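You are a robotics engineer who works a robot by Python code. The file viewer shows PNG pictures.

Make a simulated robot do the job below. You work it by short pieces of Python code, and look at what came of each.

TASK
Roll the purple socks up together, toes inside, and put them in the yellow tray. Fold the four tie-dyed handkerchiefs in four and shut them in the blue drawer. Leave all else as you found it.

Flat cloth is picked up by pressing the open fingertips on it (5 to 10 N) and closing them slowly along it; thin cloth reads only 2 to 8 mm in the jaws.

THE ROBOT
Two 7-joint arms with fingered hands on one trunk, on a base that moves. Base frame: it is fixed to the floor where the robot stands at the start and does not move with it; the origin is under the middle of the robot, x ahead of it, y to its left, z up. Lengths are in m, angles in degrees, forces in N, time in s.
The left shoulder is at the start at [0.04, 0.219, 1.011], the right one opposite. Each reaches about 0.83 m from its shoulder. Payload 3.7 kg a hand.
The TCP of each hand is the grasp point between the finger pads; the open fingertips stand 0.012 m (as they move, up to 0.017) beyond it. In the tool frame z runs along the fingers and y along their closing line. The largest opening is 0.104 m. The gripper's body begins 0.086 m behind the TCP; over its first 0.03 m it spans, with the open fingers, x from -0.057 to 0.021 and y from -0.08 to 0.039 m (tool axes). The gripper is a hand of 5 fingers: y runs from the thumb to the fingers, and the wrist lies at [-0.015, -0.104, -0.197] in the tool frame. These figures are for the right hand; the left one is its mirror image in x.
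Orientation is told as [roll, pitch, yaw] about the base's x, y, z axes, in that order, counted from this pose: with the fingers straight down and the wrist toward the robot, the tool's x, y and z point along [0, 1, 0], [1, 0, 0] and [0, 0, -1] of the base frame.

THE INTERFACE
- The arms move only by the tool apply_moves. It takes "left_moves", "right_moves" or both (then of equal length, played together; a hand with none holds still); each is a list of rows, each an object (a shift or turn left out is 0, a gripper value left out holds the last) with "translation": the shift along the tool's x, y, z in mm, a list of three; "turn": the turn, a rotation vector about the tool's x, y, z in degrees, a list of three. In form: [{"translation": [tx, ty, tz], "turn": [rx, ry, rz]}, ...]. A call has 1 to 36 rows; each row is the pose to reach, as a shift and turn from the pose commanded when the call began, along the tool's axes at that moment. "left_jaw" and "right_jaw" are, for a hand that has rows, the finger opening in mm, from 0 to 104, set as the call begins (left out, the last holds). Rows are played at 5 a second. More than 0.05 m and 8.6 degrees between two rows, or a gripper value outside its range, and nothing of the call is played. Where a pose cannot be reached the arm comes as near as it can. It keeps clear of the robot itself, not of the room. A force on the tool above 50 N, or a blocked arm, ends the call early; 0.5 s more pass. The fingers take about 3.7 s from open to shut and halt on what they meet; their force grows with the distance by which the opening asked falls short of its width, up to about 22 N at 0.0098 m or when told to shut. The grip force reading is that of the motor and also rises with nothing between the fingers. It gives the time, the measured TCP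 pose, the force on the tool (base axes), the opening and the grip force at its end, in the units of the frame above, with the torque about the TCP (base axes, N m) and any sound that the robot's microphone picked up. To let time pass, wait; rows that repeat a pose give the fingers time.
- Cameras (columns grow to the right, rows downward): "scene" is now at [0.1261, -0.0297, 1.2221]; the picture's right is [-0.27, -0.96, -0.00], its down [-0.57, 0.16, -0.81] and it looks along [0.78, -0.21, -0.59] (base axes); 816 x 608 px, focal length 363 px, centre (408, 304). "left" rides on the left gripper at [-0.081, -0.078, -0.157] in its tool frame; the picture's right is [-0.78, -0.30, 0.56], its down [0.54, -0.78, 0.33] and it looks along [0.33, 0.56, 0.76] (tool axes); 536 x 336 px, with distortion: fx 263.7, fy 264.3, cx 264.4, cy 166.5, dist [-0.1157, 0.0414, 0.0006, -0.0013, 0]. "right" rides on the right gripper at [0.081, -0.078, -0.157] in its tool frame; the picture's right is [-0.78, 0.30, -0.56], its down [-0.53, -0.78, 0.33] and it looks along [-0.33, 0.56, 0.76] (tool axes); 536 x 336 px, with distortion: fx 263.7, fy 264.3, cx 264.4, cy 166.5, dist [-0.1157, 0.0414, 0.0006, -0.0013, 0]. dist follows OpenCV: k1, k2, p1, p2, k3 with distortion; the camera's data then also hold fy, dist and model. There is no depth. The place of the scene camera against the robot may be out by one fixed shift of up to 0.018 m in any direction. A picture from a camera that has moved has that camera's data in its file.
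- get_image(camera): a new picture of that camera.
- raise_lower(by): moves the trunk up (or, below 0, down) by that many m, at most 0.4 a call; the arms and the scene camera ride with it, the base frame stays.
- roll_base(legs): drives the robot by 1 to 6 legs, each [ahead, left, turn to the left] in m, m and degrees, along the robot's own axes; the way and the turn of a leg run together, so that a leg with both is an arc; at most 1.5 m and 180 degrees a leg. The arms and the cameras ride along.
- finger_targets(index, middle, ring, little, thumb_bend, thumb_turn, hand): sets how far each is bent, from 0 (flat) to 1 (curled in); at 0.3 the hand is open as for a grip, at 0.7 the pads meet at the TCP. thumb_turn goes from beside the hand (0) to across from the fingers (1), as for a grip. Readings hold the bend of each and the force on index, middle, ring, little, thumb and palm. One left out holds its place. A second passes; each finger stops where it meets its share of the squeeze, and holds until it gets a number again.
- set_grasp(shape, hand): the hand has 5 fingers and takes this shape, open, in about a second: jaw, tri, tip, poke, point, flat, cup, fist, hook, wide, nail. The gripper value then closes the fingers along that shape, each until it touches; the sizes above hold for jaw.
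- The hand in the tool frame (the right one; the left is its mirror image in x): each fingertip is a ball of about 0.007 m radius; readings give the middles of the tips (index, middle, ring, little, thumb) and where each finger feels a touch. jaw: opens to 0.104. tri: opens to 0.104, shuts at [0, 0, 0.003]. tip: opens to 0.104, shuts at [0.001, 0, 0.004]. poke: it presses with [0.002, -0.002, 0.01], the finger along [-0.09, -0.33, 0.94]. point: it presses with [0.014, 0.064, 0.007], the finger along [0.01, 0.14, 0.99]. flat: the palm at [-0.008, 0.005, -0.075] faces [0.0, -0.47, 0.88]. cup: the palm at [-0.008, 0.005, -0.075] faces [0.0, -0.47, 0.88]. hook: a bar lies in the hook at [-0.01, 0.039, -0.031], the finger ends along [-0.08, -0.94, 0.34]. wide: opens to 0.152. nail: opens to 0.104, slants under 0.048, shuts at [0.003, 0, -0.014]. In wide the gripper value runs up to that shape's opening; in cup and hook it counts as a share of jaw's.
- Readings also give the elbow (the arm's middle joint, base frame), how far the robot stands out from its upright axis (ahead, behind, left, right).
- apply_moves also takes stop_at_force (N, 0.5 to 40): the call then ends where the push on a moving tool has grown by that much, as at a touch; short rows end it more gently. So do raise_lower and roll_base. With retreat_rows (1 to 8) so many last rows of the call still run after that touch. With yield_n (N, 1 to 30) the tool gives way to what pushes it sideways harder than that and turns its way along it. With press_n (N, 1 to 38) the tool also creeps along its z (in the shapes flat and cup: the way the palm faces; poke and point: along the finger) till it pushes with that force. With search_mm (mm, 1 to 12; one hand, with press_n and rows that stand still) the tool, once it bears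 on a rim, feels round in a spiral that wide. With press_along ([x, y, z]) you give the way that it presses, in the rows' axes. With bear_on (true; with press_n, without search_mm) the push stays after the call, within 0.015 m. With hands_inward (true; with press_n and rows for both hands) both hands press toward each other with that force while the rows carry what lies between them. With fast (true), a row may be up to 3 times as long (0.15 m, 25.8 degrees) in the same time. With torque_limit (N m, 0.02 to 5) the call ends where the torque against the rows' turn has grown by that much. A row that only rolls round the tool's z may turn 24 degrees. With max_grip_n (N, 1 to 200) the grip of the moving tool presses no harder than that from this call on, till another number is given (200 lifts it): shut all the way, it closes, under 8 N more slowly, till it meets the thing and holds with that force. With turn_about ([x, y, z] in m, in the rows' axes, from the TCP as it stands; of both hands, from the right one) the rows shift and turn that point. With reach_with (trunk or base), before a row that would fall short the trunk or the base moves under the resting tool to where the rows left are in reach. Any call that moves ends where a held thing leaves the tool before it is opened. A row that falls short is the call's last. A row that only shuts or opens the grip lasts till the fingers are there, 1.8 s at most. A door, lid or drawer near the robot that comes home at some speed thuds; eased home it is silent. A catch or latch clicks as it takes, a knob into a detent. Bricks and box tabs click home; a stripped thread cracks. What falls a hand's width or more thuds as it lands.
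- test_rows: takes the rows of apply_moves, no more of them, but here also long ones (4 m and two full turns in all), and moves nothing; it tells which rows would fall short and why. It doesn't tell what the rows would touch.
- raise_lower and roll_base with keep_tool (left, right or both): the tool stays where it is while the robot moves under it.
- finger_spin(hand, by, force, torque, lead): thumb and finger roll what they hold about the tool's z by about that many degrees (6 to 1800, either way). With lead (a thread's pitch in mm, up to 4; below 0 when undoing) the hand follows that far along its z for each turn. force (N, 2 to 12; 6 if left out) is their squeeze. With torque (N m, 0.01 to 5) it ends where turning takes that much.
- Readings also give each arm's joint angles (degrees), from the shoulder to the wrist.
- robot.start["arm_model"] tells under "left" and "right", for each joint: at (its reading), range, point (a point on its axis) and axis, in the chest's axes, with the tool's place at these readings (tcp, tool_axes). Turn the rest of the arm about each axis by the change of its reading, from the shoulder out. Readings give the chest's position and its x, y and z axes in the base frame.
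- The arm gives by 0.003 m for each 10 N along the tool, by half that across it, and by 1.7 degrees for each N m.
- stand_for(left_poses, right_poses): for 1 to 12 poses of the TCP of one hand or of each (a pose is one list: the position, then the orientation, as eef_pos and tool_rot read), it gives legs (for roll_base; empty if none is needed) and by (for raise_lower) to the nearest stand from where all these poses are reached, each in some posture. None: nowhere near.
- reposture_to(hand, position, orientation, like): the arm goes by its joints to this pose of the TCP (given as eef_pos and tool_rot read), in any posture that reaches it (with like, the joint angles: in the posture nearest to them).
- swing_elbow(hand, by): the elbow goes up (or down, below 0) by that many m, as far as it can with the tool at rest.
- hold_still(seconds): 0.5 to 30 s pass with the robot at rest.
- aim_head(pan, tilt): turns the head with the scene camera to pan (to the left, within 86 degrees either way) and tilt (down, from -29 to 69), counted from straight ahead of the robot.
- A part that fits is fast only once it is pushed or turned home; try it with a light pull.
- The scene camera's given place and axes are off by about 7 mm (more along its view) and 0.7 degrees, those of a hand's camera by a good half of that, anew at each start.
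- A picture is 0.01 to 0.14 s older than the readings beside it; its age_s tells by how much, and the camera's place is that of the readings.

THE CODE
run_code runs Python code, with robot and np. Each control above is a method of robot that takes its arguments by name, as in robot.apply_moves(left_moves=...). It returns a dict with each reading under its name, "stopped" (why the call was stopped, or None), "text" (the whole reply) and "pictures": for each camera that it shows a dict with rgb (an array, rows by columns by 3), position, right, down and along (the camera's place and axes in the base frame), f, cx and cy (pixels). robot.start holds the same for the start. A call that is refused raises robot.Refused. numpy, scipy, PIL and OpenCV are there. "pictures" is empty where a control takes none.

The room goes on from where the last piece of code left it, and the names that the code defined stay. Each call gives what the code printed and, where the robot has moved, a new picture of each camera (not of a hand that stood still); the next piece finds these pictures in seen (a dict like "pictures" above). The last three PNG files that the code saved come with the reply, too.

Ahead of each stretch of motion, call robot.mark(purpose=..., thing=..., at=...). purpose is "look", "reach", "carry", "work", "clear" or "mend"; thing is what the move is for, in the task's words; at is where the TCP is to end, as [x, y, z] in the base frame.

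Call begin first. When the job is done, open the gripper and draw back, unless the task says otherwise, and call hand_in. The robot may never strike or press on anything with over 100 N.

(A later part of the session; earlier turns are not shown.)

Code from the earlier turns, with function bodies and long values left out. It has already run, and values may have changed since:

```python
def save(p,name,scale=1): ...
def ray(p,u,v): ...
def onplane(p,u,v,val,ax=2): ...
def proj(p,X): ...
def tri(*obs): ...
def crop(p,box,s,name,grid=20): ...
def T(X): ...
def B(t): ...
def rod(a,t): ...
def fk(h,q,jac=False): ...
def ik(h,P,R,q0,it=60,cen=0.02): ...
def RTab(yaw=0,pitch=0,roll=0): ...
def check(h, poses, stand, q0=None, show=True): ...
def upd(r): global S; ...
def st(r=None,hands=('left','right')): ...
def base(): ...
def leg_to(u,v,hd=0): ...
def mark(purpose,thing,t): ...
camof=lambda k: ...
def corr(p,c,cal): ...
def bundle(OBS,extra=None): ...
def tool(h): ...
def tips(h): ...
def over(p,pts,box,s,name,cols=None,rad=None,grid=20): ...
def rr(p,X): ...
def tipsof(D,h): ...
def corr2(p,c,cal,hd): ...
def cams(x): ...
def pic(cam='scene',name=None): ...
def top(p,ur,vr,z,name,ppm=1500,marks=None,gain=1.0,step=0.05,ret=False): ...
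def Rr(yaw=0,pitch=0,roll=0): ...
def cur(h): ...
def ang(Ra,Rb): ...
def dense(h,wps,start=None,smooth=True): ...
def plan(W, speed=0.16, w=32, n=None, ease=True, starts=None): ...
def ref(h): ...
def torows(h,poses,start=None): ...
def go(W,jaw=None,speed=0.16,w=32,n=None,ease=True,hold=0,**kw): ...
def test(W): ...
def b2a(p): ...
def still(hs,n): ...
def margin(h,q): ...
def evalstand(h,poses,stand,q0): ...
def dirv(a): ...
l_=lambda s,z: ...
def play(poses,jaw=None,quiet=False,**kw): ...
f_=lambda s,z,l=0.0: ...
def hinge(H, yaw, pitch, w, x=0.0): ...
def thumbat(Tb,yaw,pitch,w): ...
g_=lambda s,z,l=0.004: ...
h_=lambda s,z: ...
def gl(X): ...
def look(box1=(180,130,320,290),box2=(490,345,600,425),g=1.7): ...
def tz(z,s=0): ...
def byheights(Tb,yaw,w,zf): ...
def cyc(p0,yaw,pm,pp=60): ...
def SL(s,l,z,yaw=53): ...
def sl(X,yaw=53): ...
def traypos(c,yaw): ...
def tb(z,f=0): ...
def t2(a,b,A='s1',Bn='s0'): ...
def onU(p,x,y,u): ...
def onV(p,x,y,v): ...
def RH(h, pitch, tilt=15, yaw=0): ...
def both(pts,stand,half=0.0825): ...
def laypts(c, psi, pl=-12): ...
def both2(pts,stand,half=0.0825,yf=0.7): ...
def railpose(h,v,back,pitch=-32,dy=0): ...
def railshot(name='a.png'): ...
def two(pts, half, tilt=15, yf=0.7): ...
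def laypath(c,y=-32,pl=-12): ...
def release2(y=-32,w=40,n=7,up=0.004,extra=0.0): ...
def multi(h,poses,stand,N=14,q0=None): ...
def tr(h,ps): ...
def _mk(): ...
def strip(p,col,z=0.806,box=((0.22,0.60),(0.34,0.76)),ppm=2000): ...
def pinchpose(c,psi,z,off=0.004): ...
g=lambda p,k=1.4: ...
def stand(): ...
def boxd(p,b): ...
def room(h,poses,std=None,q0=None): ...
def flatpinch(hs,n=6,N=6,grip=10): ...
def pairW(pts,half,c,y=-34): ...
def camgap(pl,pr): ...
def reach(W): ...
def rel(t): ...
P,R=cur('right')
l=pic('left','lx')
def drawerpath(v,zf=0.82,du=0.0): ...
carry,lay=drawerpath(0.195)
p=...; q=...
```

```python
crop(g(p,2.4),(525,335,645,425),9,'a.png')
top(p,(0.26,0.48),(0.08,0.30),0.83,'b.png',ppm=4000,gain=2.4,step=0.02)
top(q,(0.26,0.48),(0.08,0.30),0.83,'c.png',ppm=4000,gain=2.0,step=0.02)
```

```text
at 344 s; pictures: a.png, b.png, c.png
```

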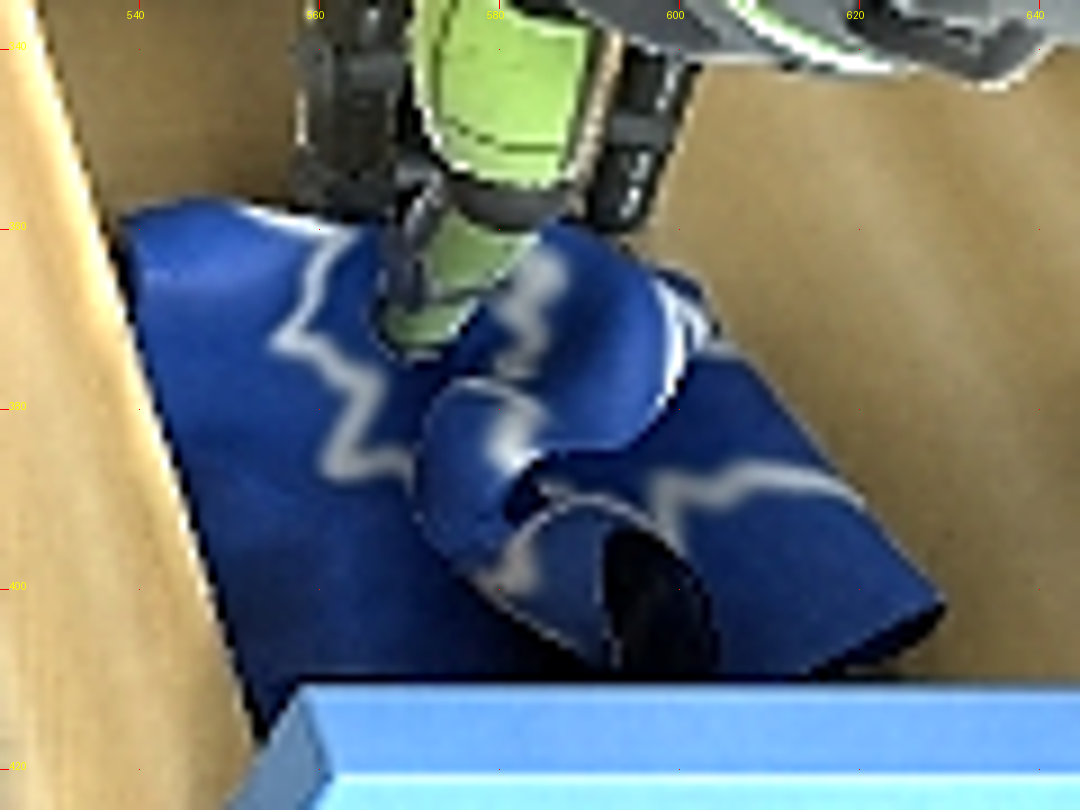

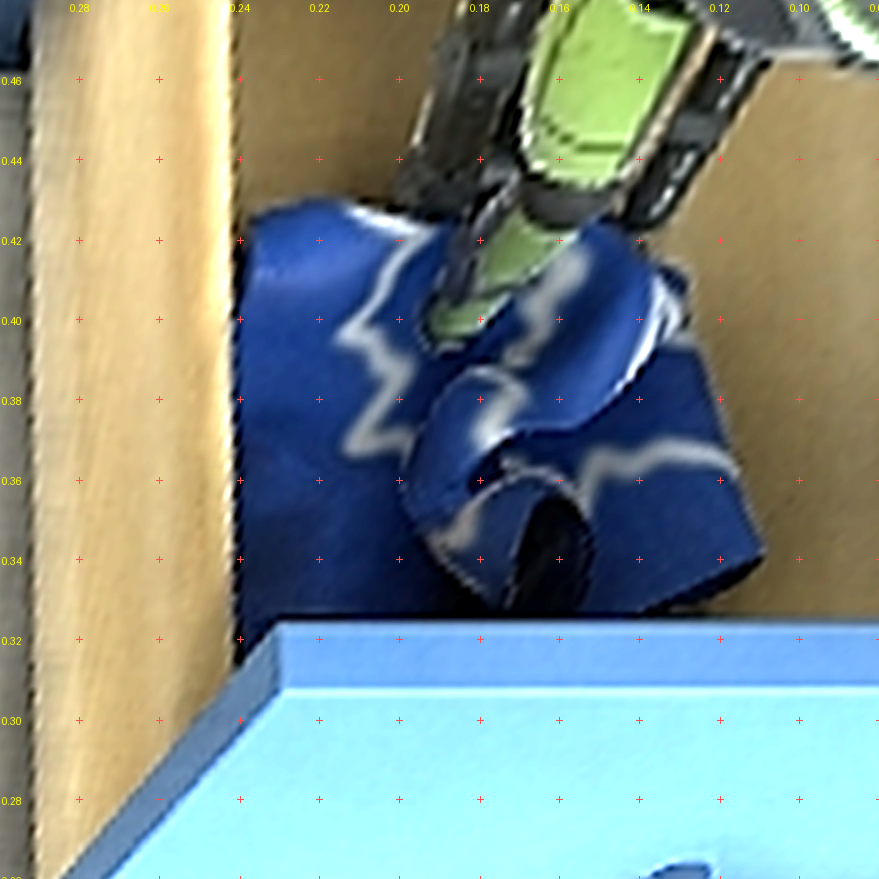

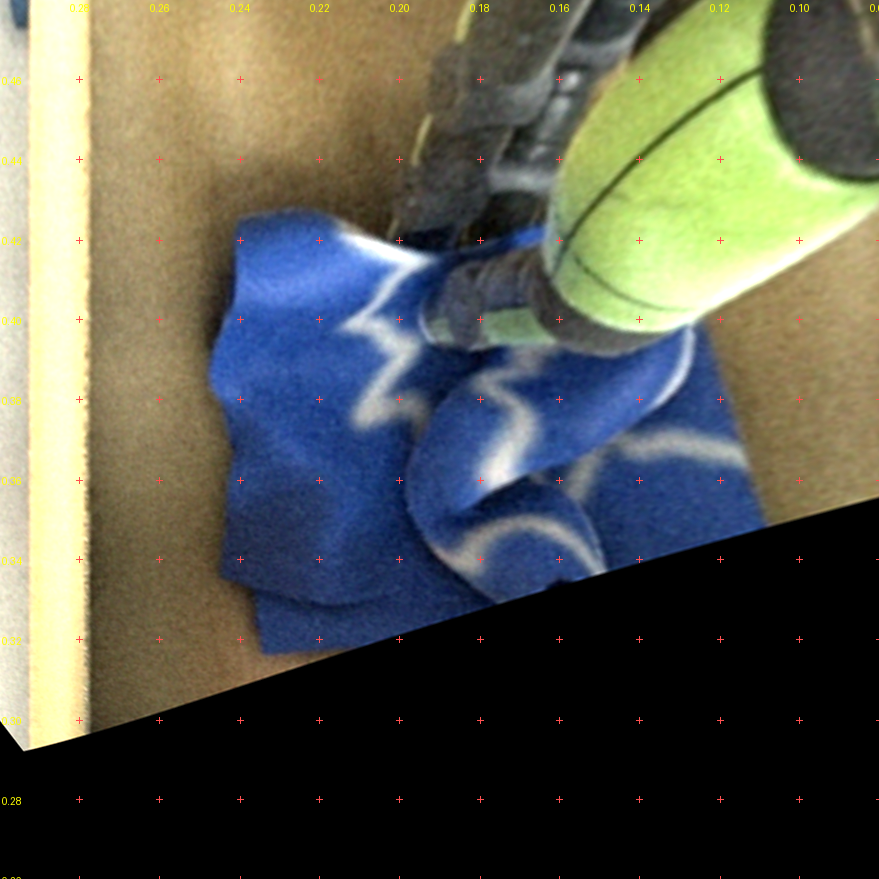

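```python
def drawer_release(v,zf=0.82,du=0.0,w=40):
    P,R=ref('right');rows=[]
    for i in range(1,8):
        wi=min(w,5.8*i)/1000;rows.append((P+[wi/2*0.9,0,0.0004*i],Rr(0,10-9*i/7)))
    play({'right':rows},jaw={'right':w},quiet=True)
    P,R=ref('right')
    go({'right':[(P+[-0.002,0,0.028],Rr(0,1)),((0.395,v,0.93),Rr(0,3)),((0.375,v,0.975),Rr(0,5))]},speed=0.12)
mark('clear','blue handkerchief',(0.375,0.195,0.975))
drawer_release(0.195)
p=pic('scene','sx');q=pic('right','rx')
crop(g(p,2.4),(525,325,645,425),9,'a.png')
top(q,(0.26,0.48),(0.08,0.30),0.83,'c.png',ppm=4000,gain=2.4,step=0.02)
```

```text
t 347.7 stopped: None
  right T [0.3757 0.1937 0.9716] rpyT [-0.   5.2  0.4] F [-0.1 -0.1 -0.1] w 0.04 g 0.0 ff [0.0, 0.1, 0.0, 0.0, 0.0, 0.0] q [ 116   68 -118  120 -110   63 -123]
at 348 s; pictures: scene, right, a.png, c.png
```

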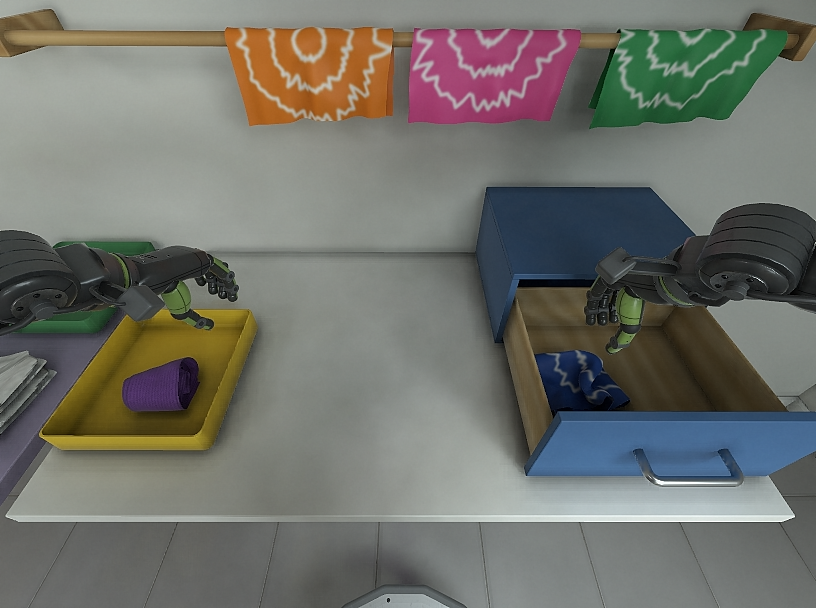

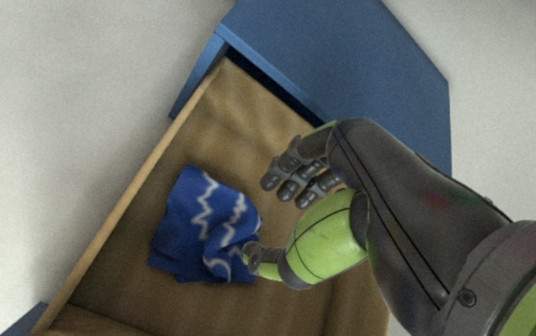

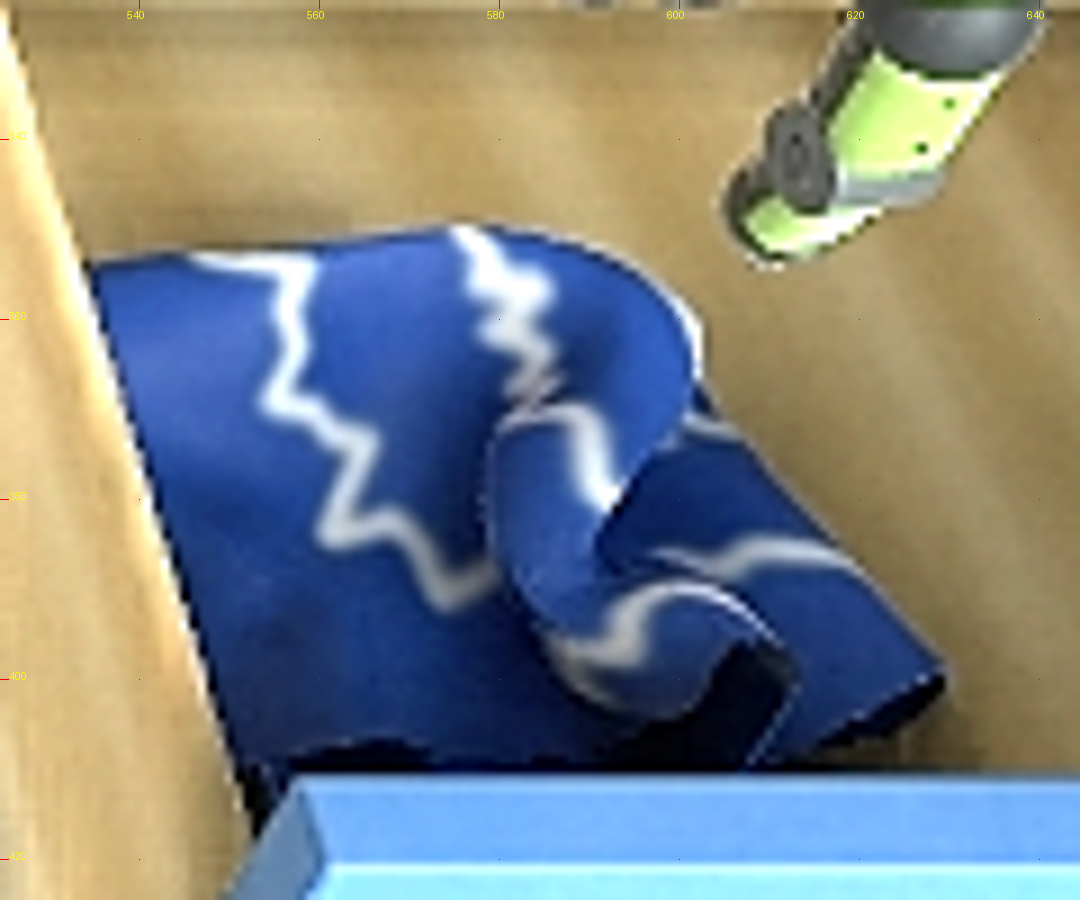

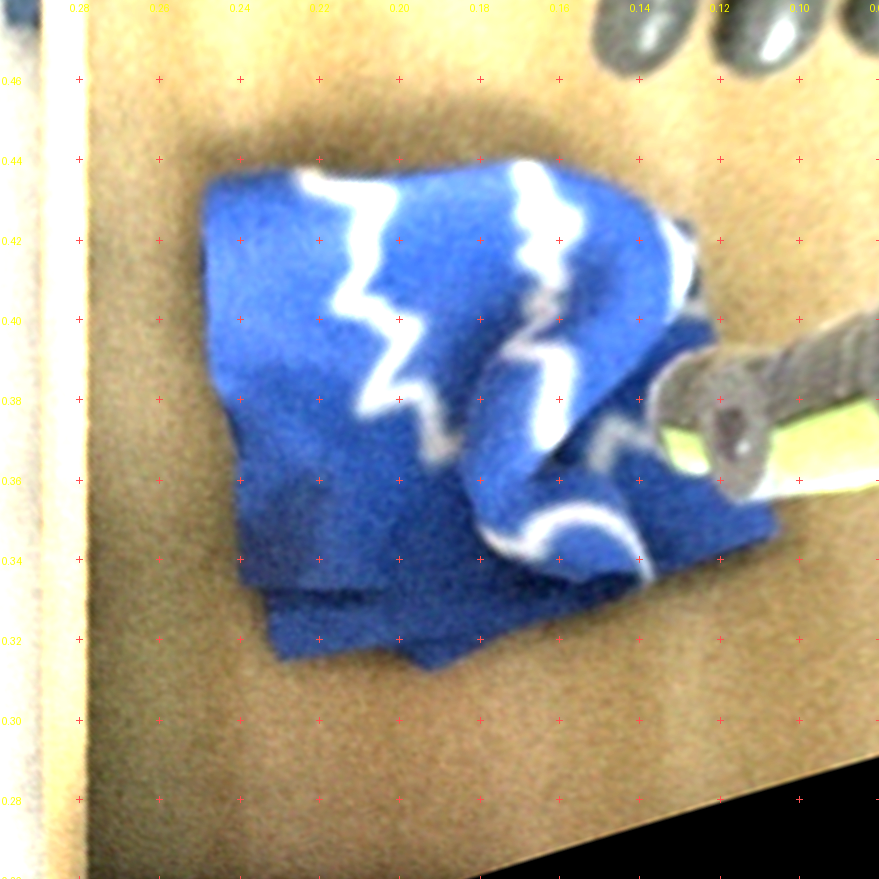

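```python
crop(g(q,2.2),(140,155,280,295),8,'a.png',grid=10)
crop(g(p,2.6),(560,340,640,420),13,'b.png',grid=10)
```

```text
at 348 s; pictures: a.png, b.png
```

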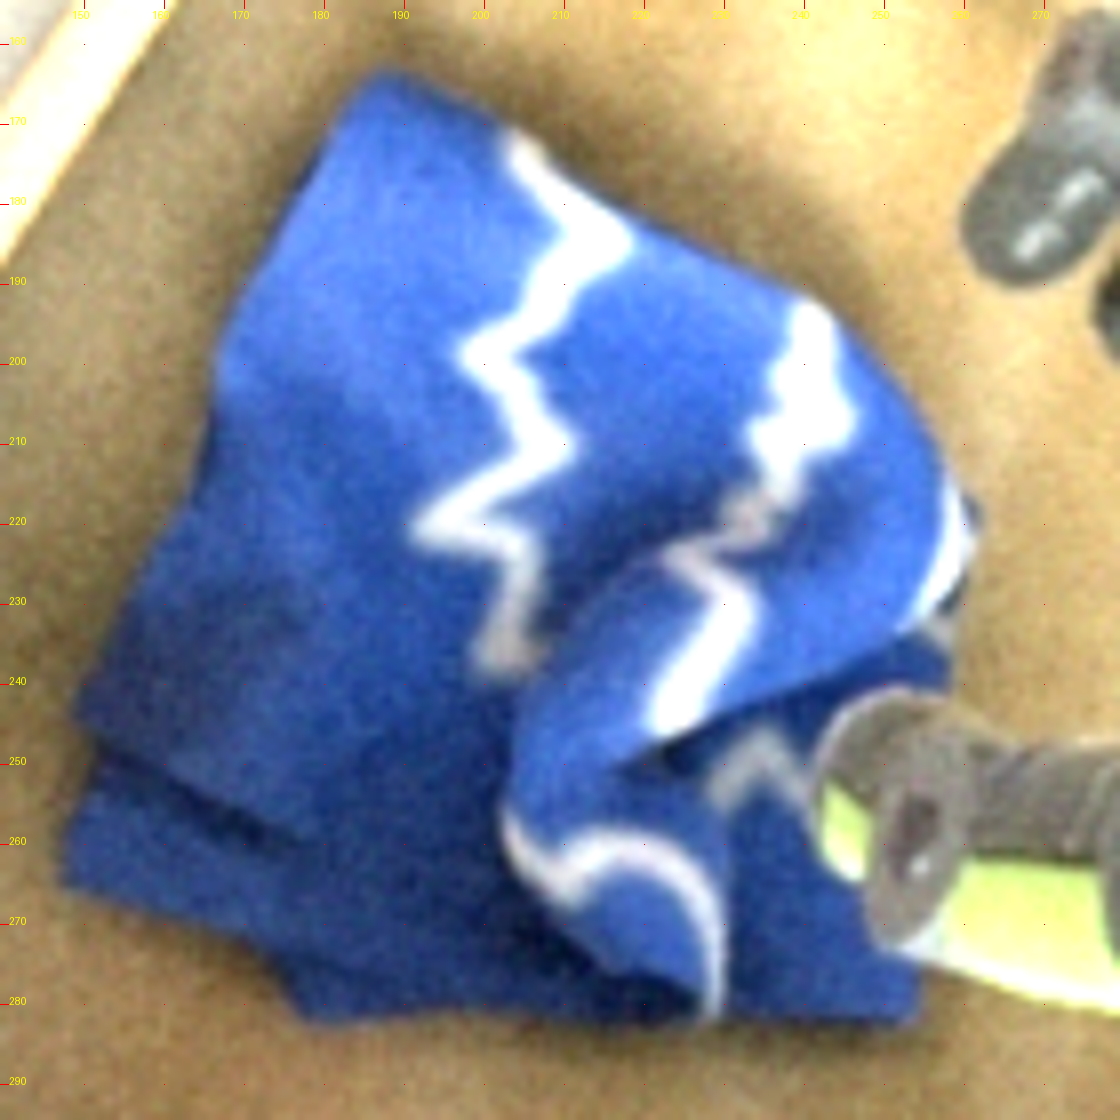

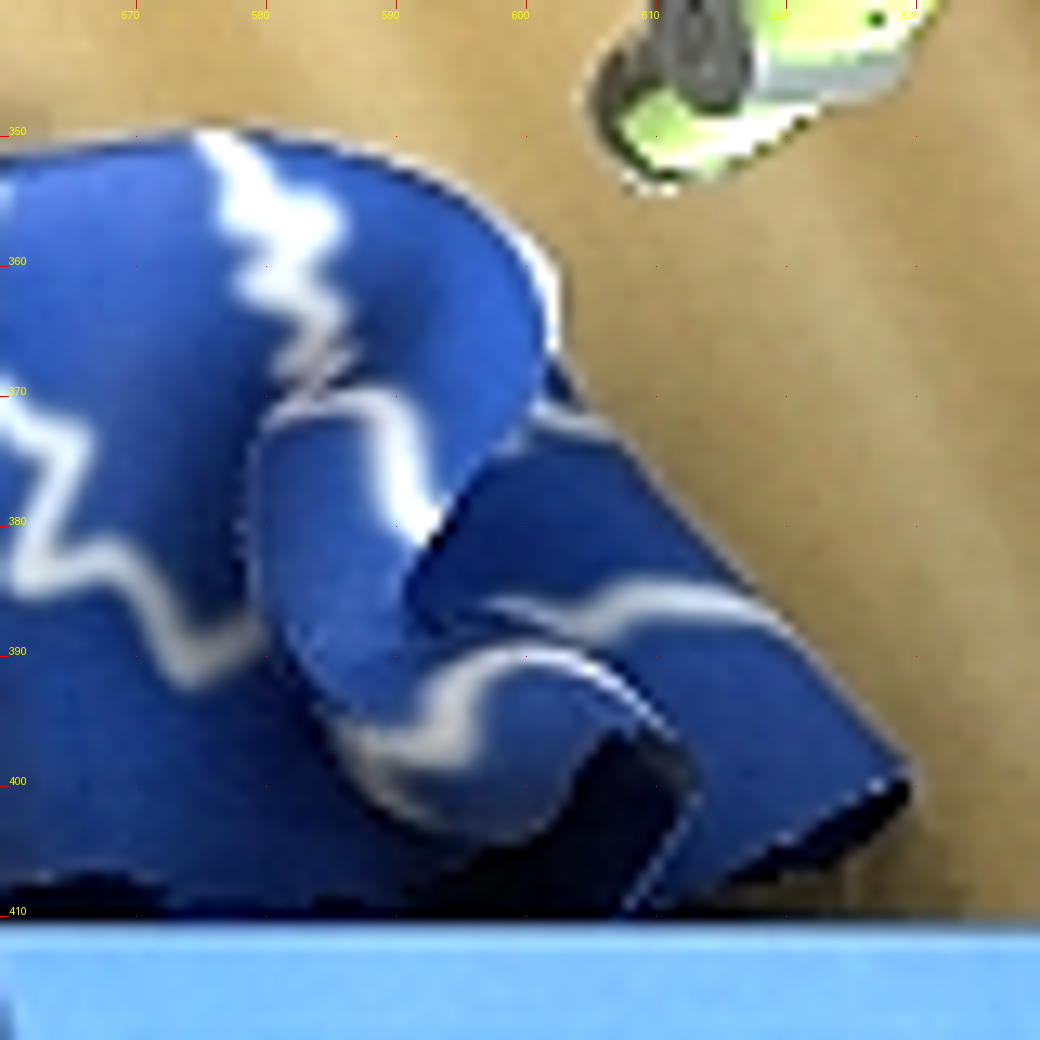

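```python
pairs={'ring3 zig':((595,397.5),(210.5,265)),'ring3 top':((600,390),(218,260.5)),'ring2 end':((592,380),(224,244)),'ring2 knee':((589,371),(232,230)),'ring2 far':((576,350),(241,193)),'ring3 flat':((574,391),(202,237)),'ring3 flat2':((561.5,384),(193,220)),'ring3 far':((558,355),(216,184)),'bottom corner':((630,399),(254,281)),'ring1':((601,361),(259,222)),'lip':((607,395),(221,277))}
for k,(a,b) in pairs.items():
    X,e=tri(('sx',*a),('rx',*b));print(k,np.round(T(X),3),e)
print(T(q['position']))
```

```text
ring3 zig [0.341 0.17  0.843] [0.0009, 0.0009]
ring3 top [0.347 0.168 0.857] [0.0028, 0.0028]
ring2 end [0.366 0.171 0.855] [0.0007, 0.0007]
ring2 knee [0.385 0.168 0.853] [0.0005, 0.0005]
ring2 far [0.429 0.177 0.853] [0.0012, 0.0012]
ring3 flat [0.369 0.186 0.816] [0.0004, 0.0004]
ring3 flat2 [0.38  0.206 0.821] [0.001, 0.001]
ring3 far [0.425 0.207 0.844] [0.0015, 0.0015]
bottom corner [0.349 0.103 0.826] [0.0004, 0.0004]
ring1 [0.413 0.135 0.842] [0.0012, 0.0012]
lip [0.333 0.162 0.864] [0.0006, 0.0006]
[0.3132 0.2762 1.1342]
at 348 s; pictures: none, as the robot has not moved
```

```python
W=[((0.369,0.222,0.90),Rr(0,2)),((0.367,0.222,0.845),Rr(0,0)),((0.367,0.205,0.837),Rr(0,0)),((0.366,0.17,0.837),Rr(0,0)),((0.365,0.138,0.835),Rr(0,0))]
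room('right',W)
if reach({'right':W}):
    mark('work','blue handkerchief',W[-1][0])
    go({'right':W},jaw={'right':30},speed=0.09)
    p=pic('scene','sx');q=pic('right','rx')
    crop(g(p,2.4),(525,325,655,425),8,'a.png')
    top(q,(0.26,0.48),(0.06,0.28),0.825,'c.png',ppm=4000,gain=2.0,step=0.02)
```

```text
right [0.369 0.222 0.9  ] marg 20 [  85   68  -97  124 -130   65 -113] near wallL [0.144, 0.056, 0.104, 0.036] elbow [ 0.1  -0.03  1.15]
right [0.367 0.222 0.845] marg 20 [  68   67  -90  122 -143   61 -110] near panel [0.019, 0.012, 0.014, 0.06] elbow [ 0.09 -0.02  1.11]
right [0.367 0.205 0.837] marg 20 [  63   69  -85  121 -144   59 -113] near panel [0.011, 0.006, 0.01, 0.06] elbow [ 0.08 -0.03  1.1 ]
right [0.366 0.17  0.837] marg 23 [  59   74  -81  119 -141   54 -119] near panel [0.011, 0.005, 0.009, 0.059] elbow [ 0.05 -0.04  1.11]
right [0.365 0.138 0.835] marg 26 [  57   78  -79  116 -137   49 -124] near panel [0.009, 0.003, 0.007, 0.058] elbow [ 0.04 -0.04  1.12]
every row is in reach
t 351.2 stopped: None
  right T [0.3659 0.1382 0.834 ] rpyT [0.1 0.  0.4] F [-0.3  1.8  5.7] w 0.0293 g 0.0 ff [0.0, 0.0, 0.1, 0.1, 0.0, 0.1] q [  95   76 -123  116 -139   42 -114]
at 351 s; pictures: scene, right, a.png, c.png
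```

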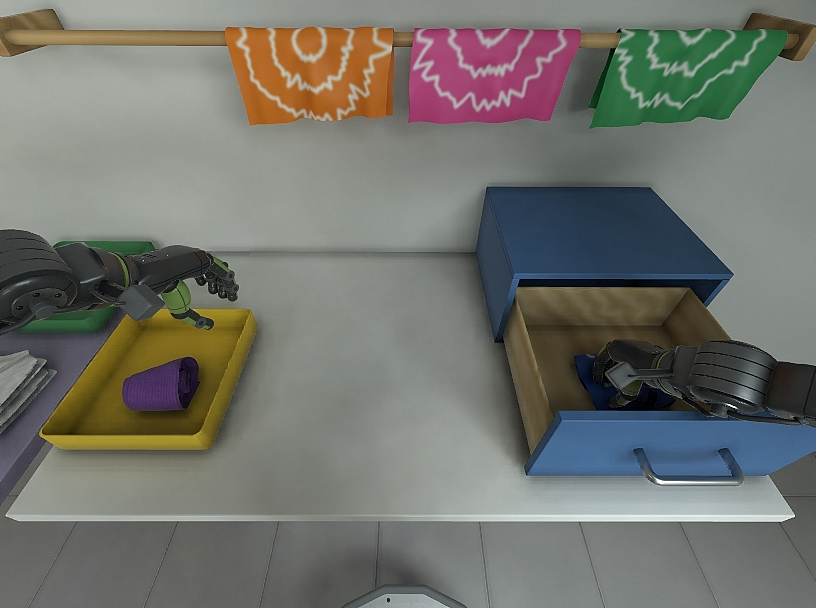

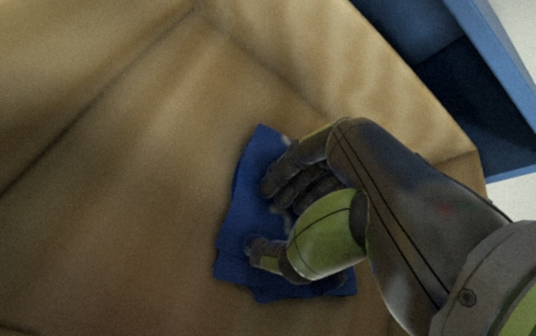

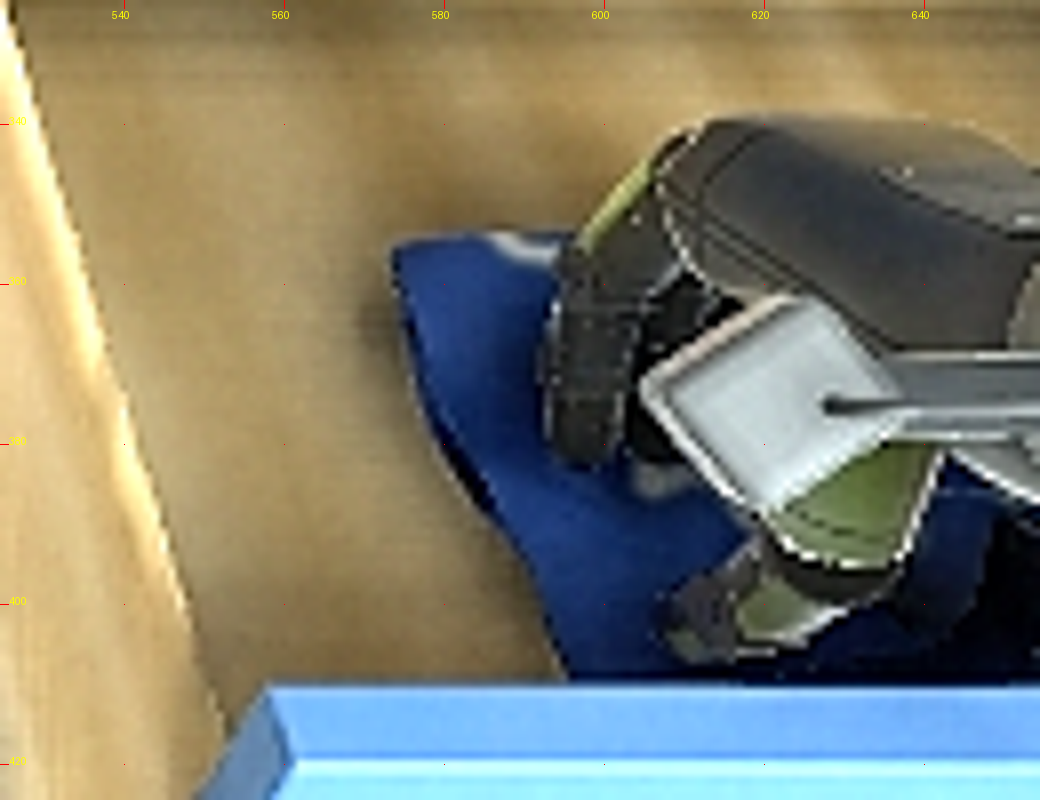

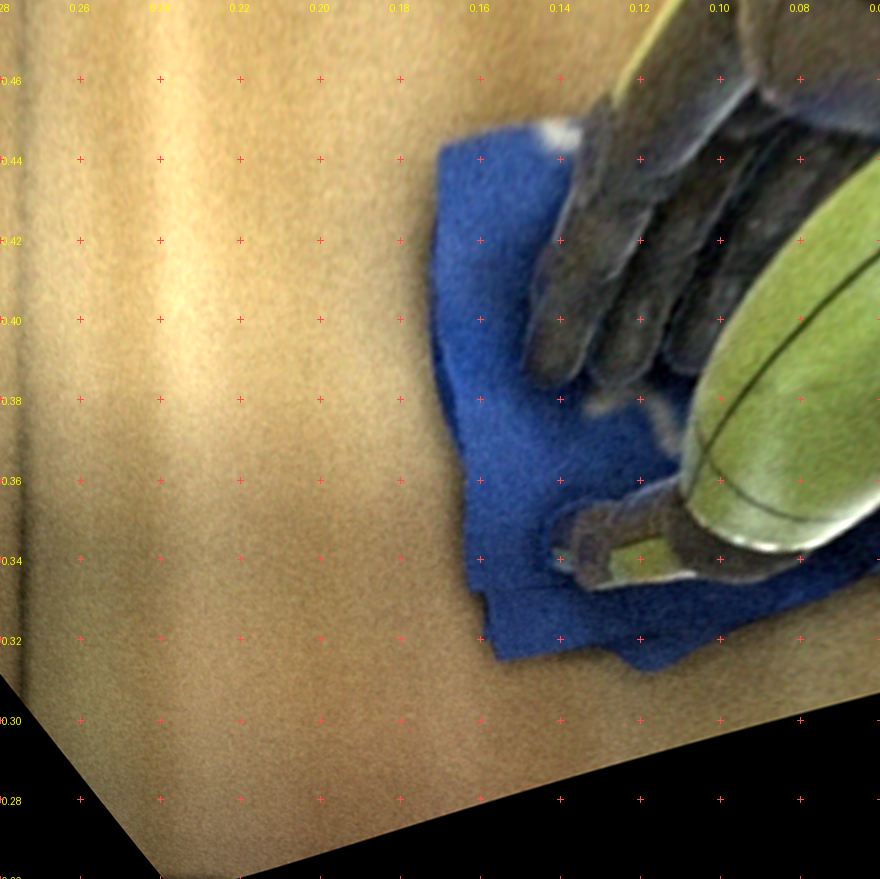

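```python
mark('mend','blue handkerchief',(0.37,0.09,0.84))
go({'right':[((0.367,0.14,0.865),Rr(0,3)),((0.372,0.125,0.905),Rr(0,6))]},speed=0.09)
p=pic('scene','sx');q=pic('right','rx')
crop(g(p,2.4),(560,325,690,425),8,'a.png',grid=10);crop(g(q,2.0),(140,130,340,320),6,'b.png',grid=10)
top(q,(0.26,0.48),(0.0,0.22),0.825,'c.png',ppm=4000,gain=2.0,step=0.02)
```

```text
t 352.7 stopped: None
  right T [0.3723 0.1241 0.9013] rpyT [0.3 6.1 0.3] F [-0.  -0.4 -0.1] w 0.0295 g 0.1 ff [0.1, 0.0, 0.0, 0.1, 0.1, 0.1] q [ 106   77 -118  114 -114   53 -134]
at 353 s; pictures: scene, right, a.png, b.png, c.png
```

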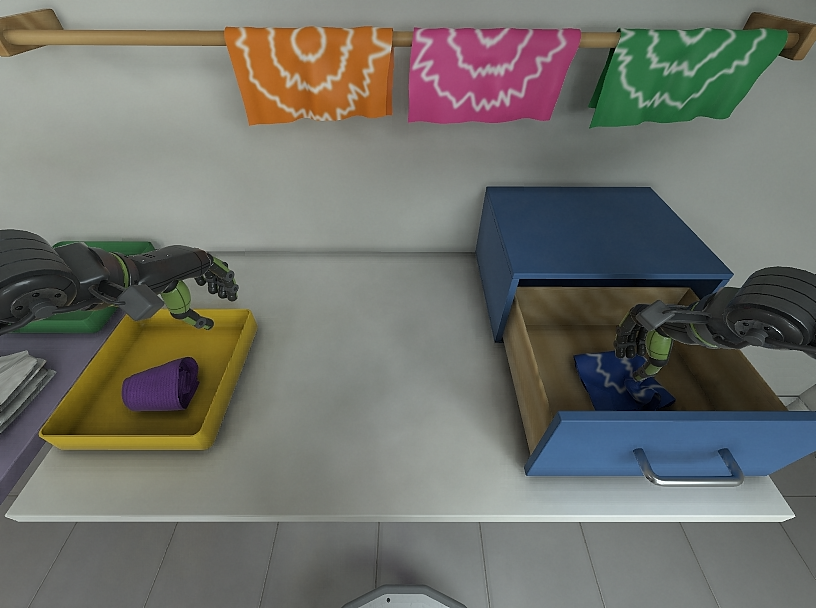

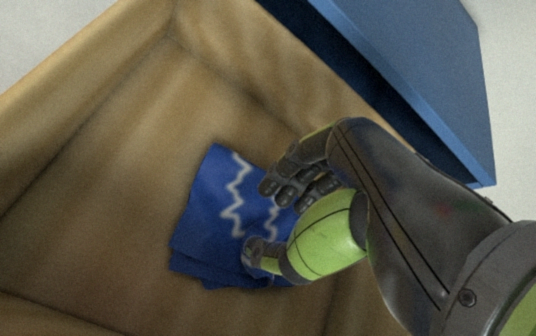

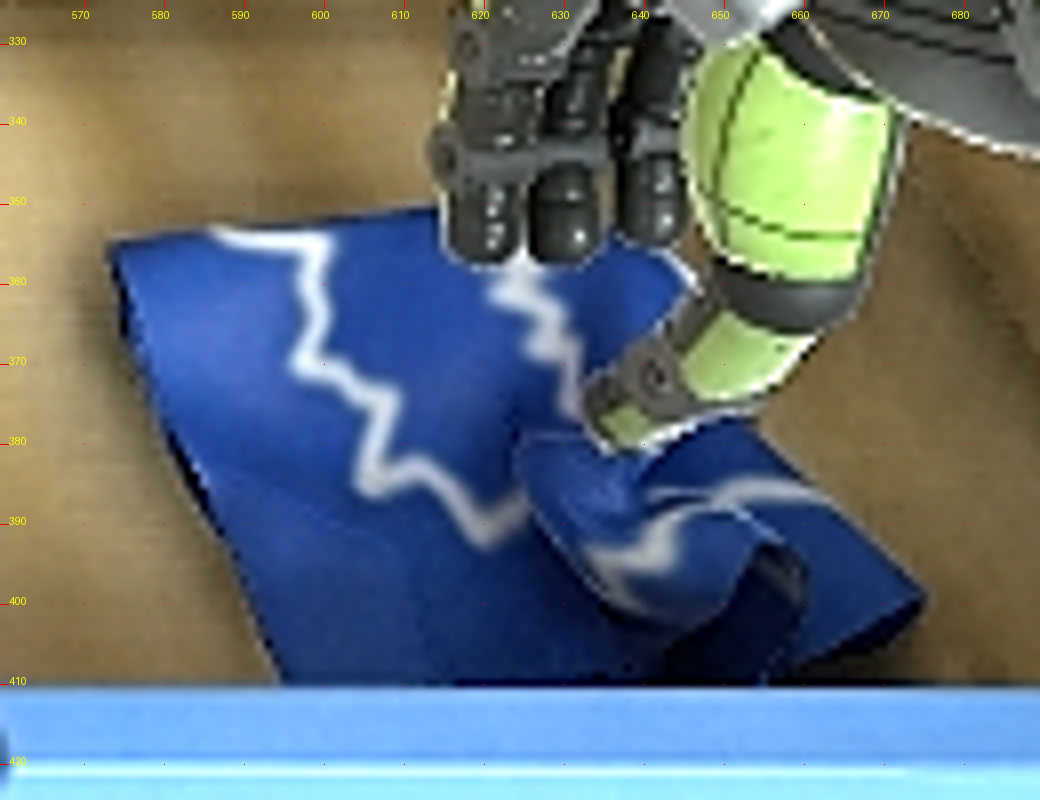

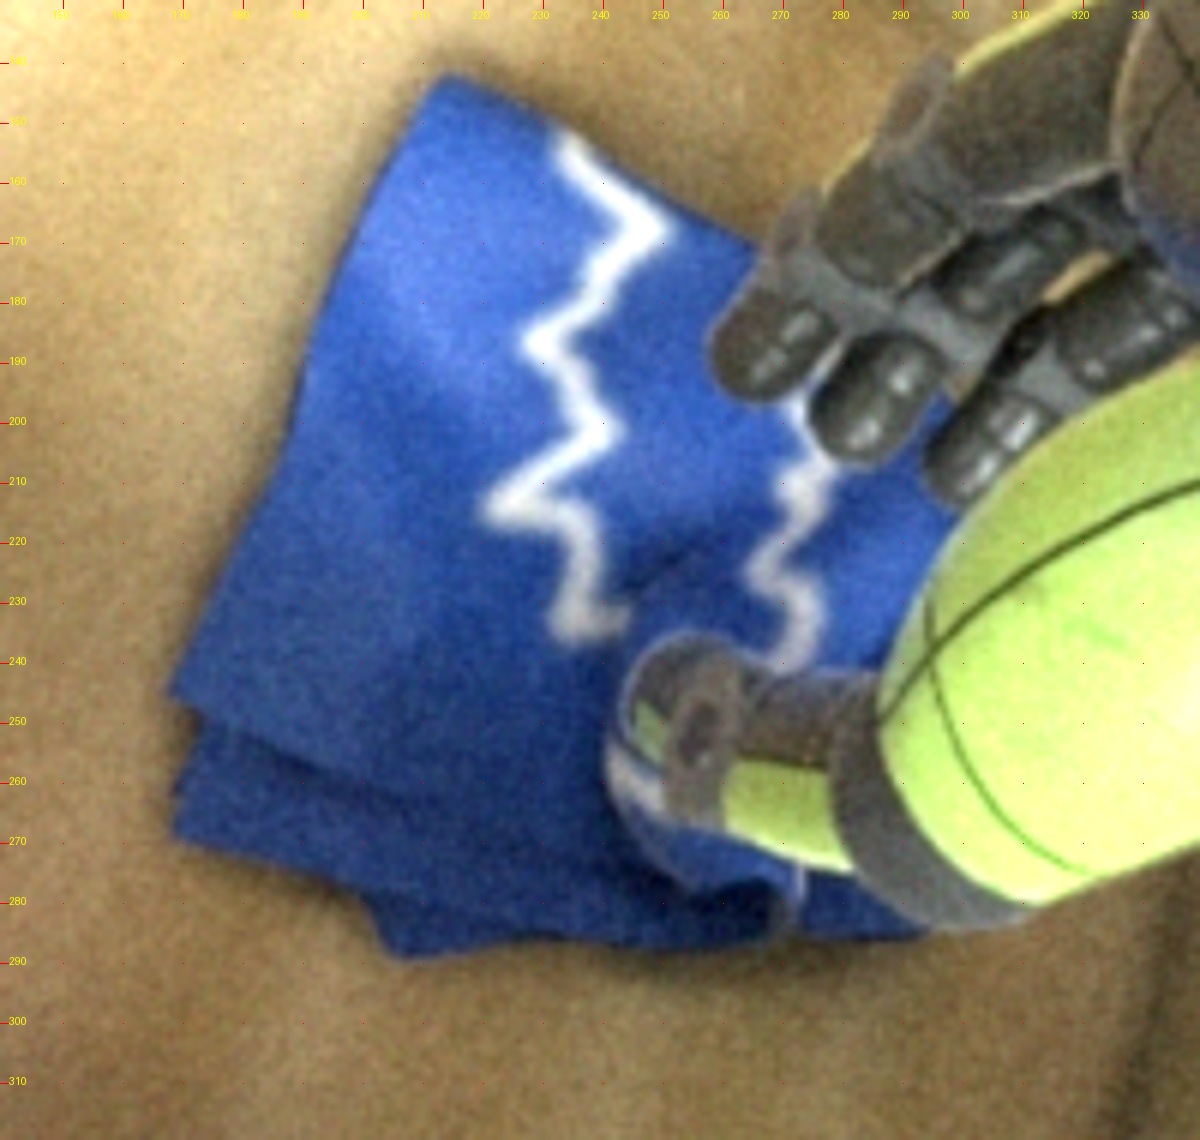

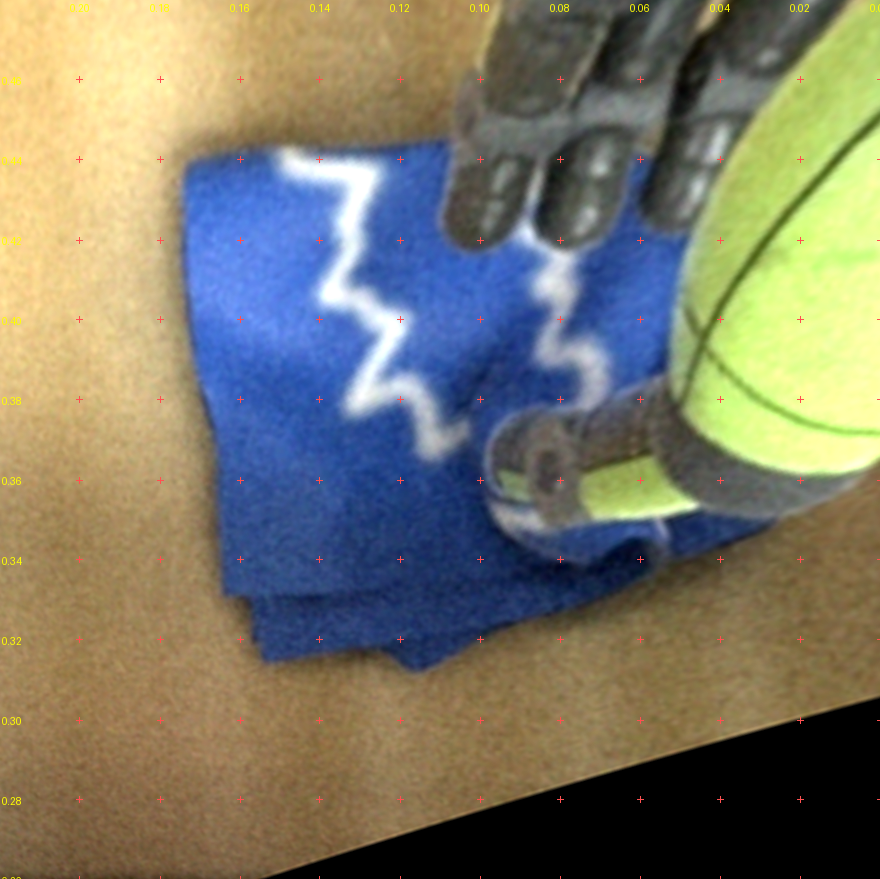

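```python
W=[((0.369,0.112,0.88),Rr(0,5)),((0.368,0.092,0.866),Rr(0,4)),((0.366,0.07,0.853),Rr(0,3)),((0.365,0.055,0.839),Rr(0,3))]
room('right',W)
if reach({'right':W}):
    mark('mend','blue handkerchief',W[-1][0])
    go({'right':W},speed=0.06)
    play(still(['right'],3),press_n=4)
    go({'right':[((0.367,0.058,0.865),Rr(0,4)),((0.375,0.10,0.93),Rr(0,6)),((0.38,0.13,0.97),Rr(0,6))]},speed=0.12)
    p=pic('scene','sx');q=pic('right','rx')
    crop(g(p,2.4),(570,325,700,425),8,'a.png',grid=10);crop(g(q,2.0),(140,150,320,320),6,'b.png',grid=10)
```

```text
right [0.369 0.112 0.88 ] marg 30 [  81   80  -94  113 -119   53 -136] near panel [0.066, 0.047, 0.052, 0.067] elbow [ 0.03 -0.05  1.15]
right [0.368 0.092 0.866] marg 32 [  71   82  -87  111 -120   49 -139] near panel [0.05, 0.035, 0.039, 0.065] elbow [ 0.02 -0.05  1.14]
right [0.366 0.07  0.853] marg 29 [  65   83  -83  109 -119   45 -143] near panel [0.034, 0.023, 0.026, 0.062] elbow [ 0.01 -0.05  1.14]
right [0.365 0.055 0.839] marg 26 [  60   84  -81  106 -119   42 -145] near panel [0.021, 0.015, 0.018, 0.061] elbow [ 0.01 -0.05  1.14]
every row is in reach
t 355.0 stopped: None
  right T [0.365  0.0541 0.8353] rpyT [-0.1  3.4  0.4] F [-0.1  0.2  0.7] w 0.0295 g 0.1 ff [0.1, 0.0, 0.0, 0.0, 0.0, 0.0] q [  97   82 -121  106 -118   37 -142]
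t 355.9 stopped: None
  right T [0.3653 0.0541 0.8334] rpyT [-0.1  3.3  0.3] F [-0.1 -0.   3.6] w 0.0316 g 0.0 ff [0.0, 0.0, 0.0, 0.1, 0.0, 0.0] q [  97   82 -121  105 -118   37 -142]
t 357.8 stopped: None
  right T [0.3798 0.1295 0.9696] rpyT [ 0.2  5.7 -0.1] F [-0.1 -0.3 -0.2] w 0.0301 g 0.1 ff [0.0, 0.1, 0.1, 0.0, 0.1, 0.1] q [ 108   77 -108  114 -106   64 -138]
at 358 s; pictures: scene, right, a.png, b.png
```

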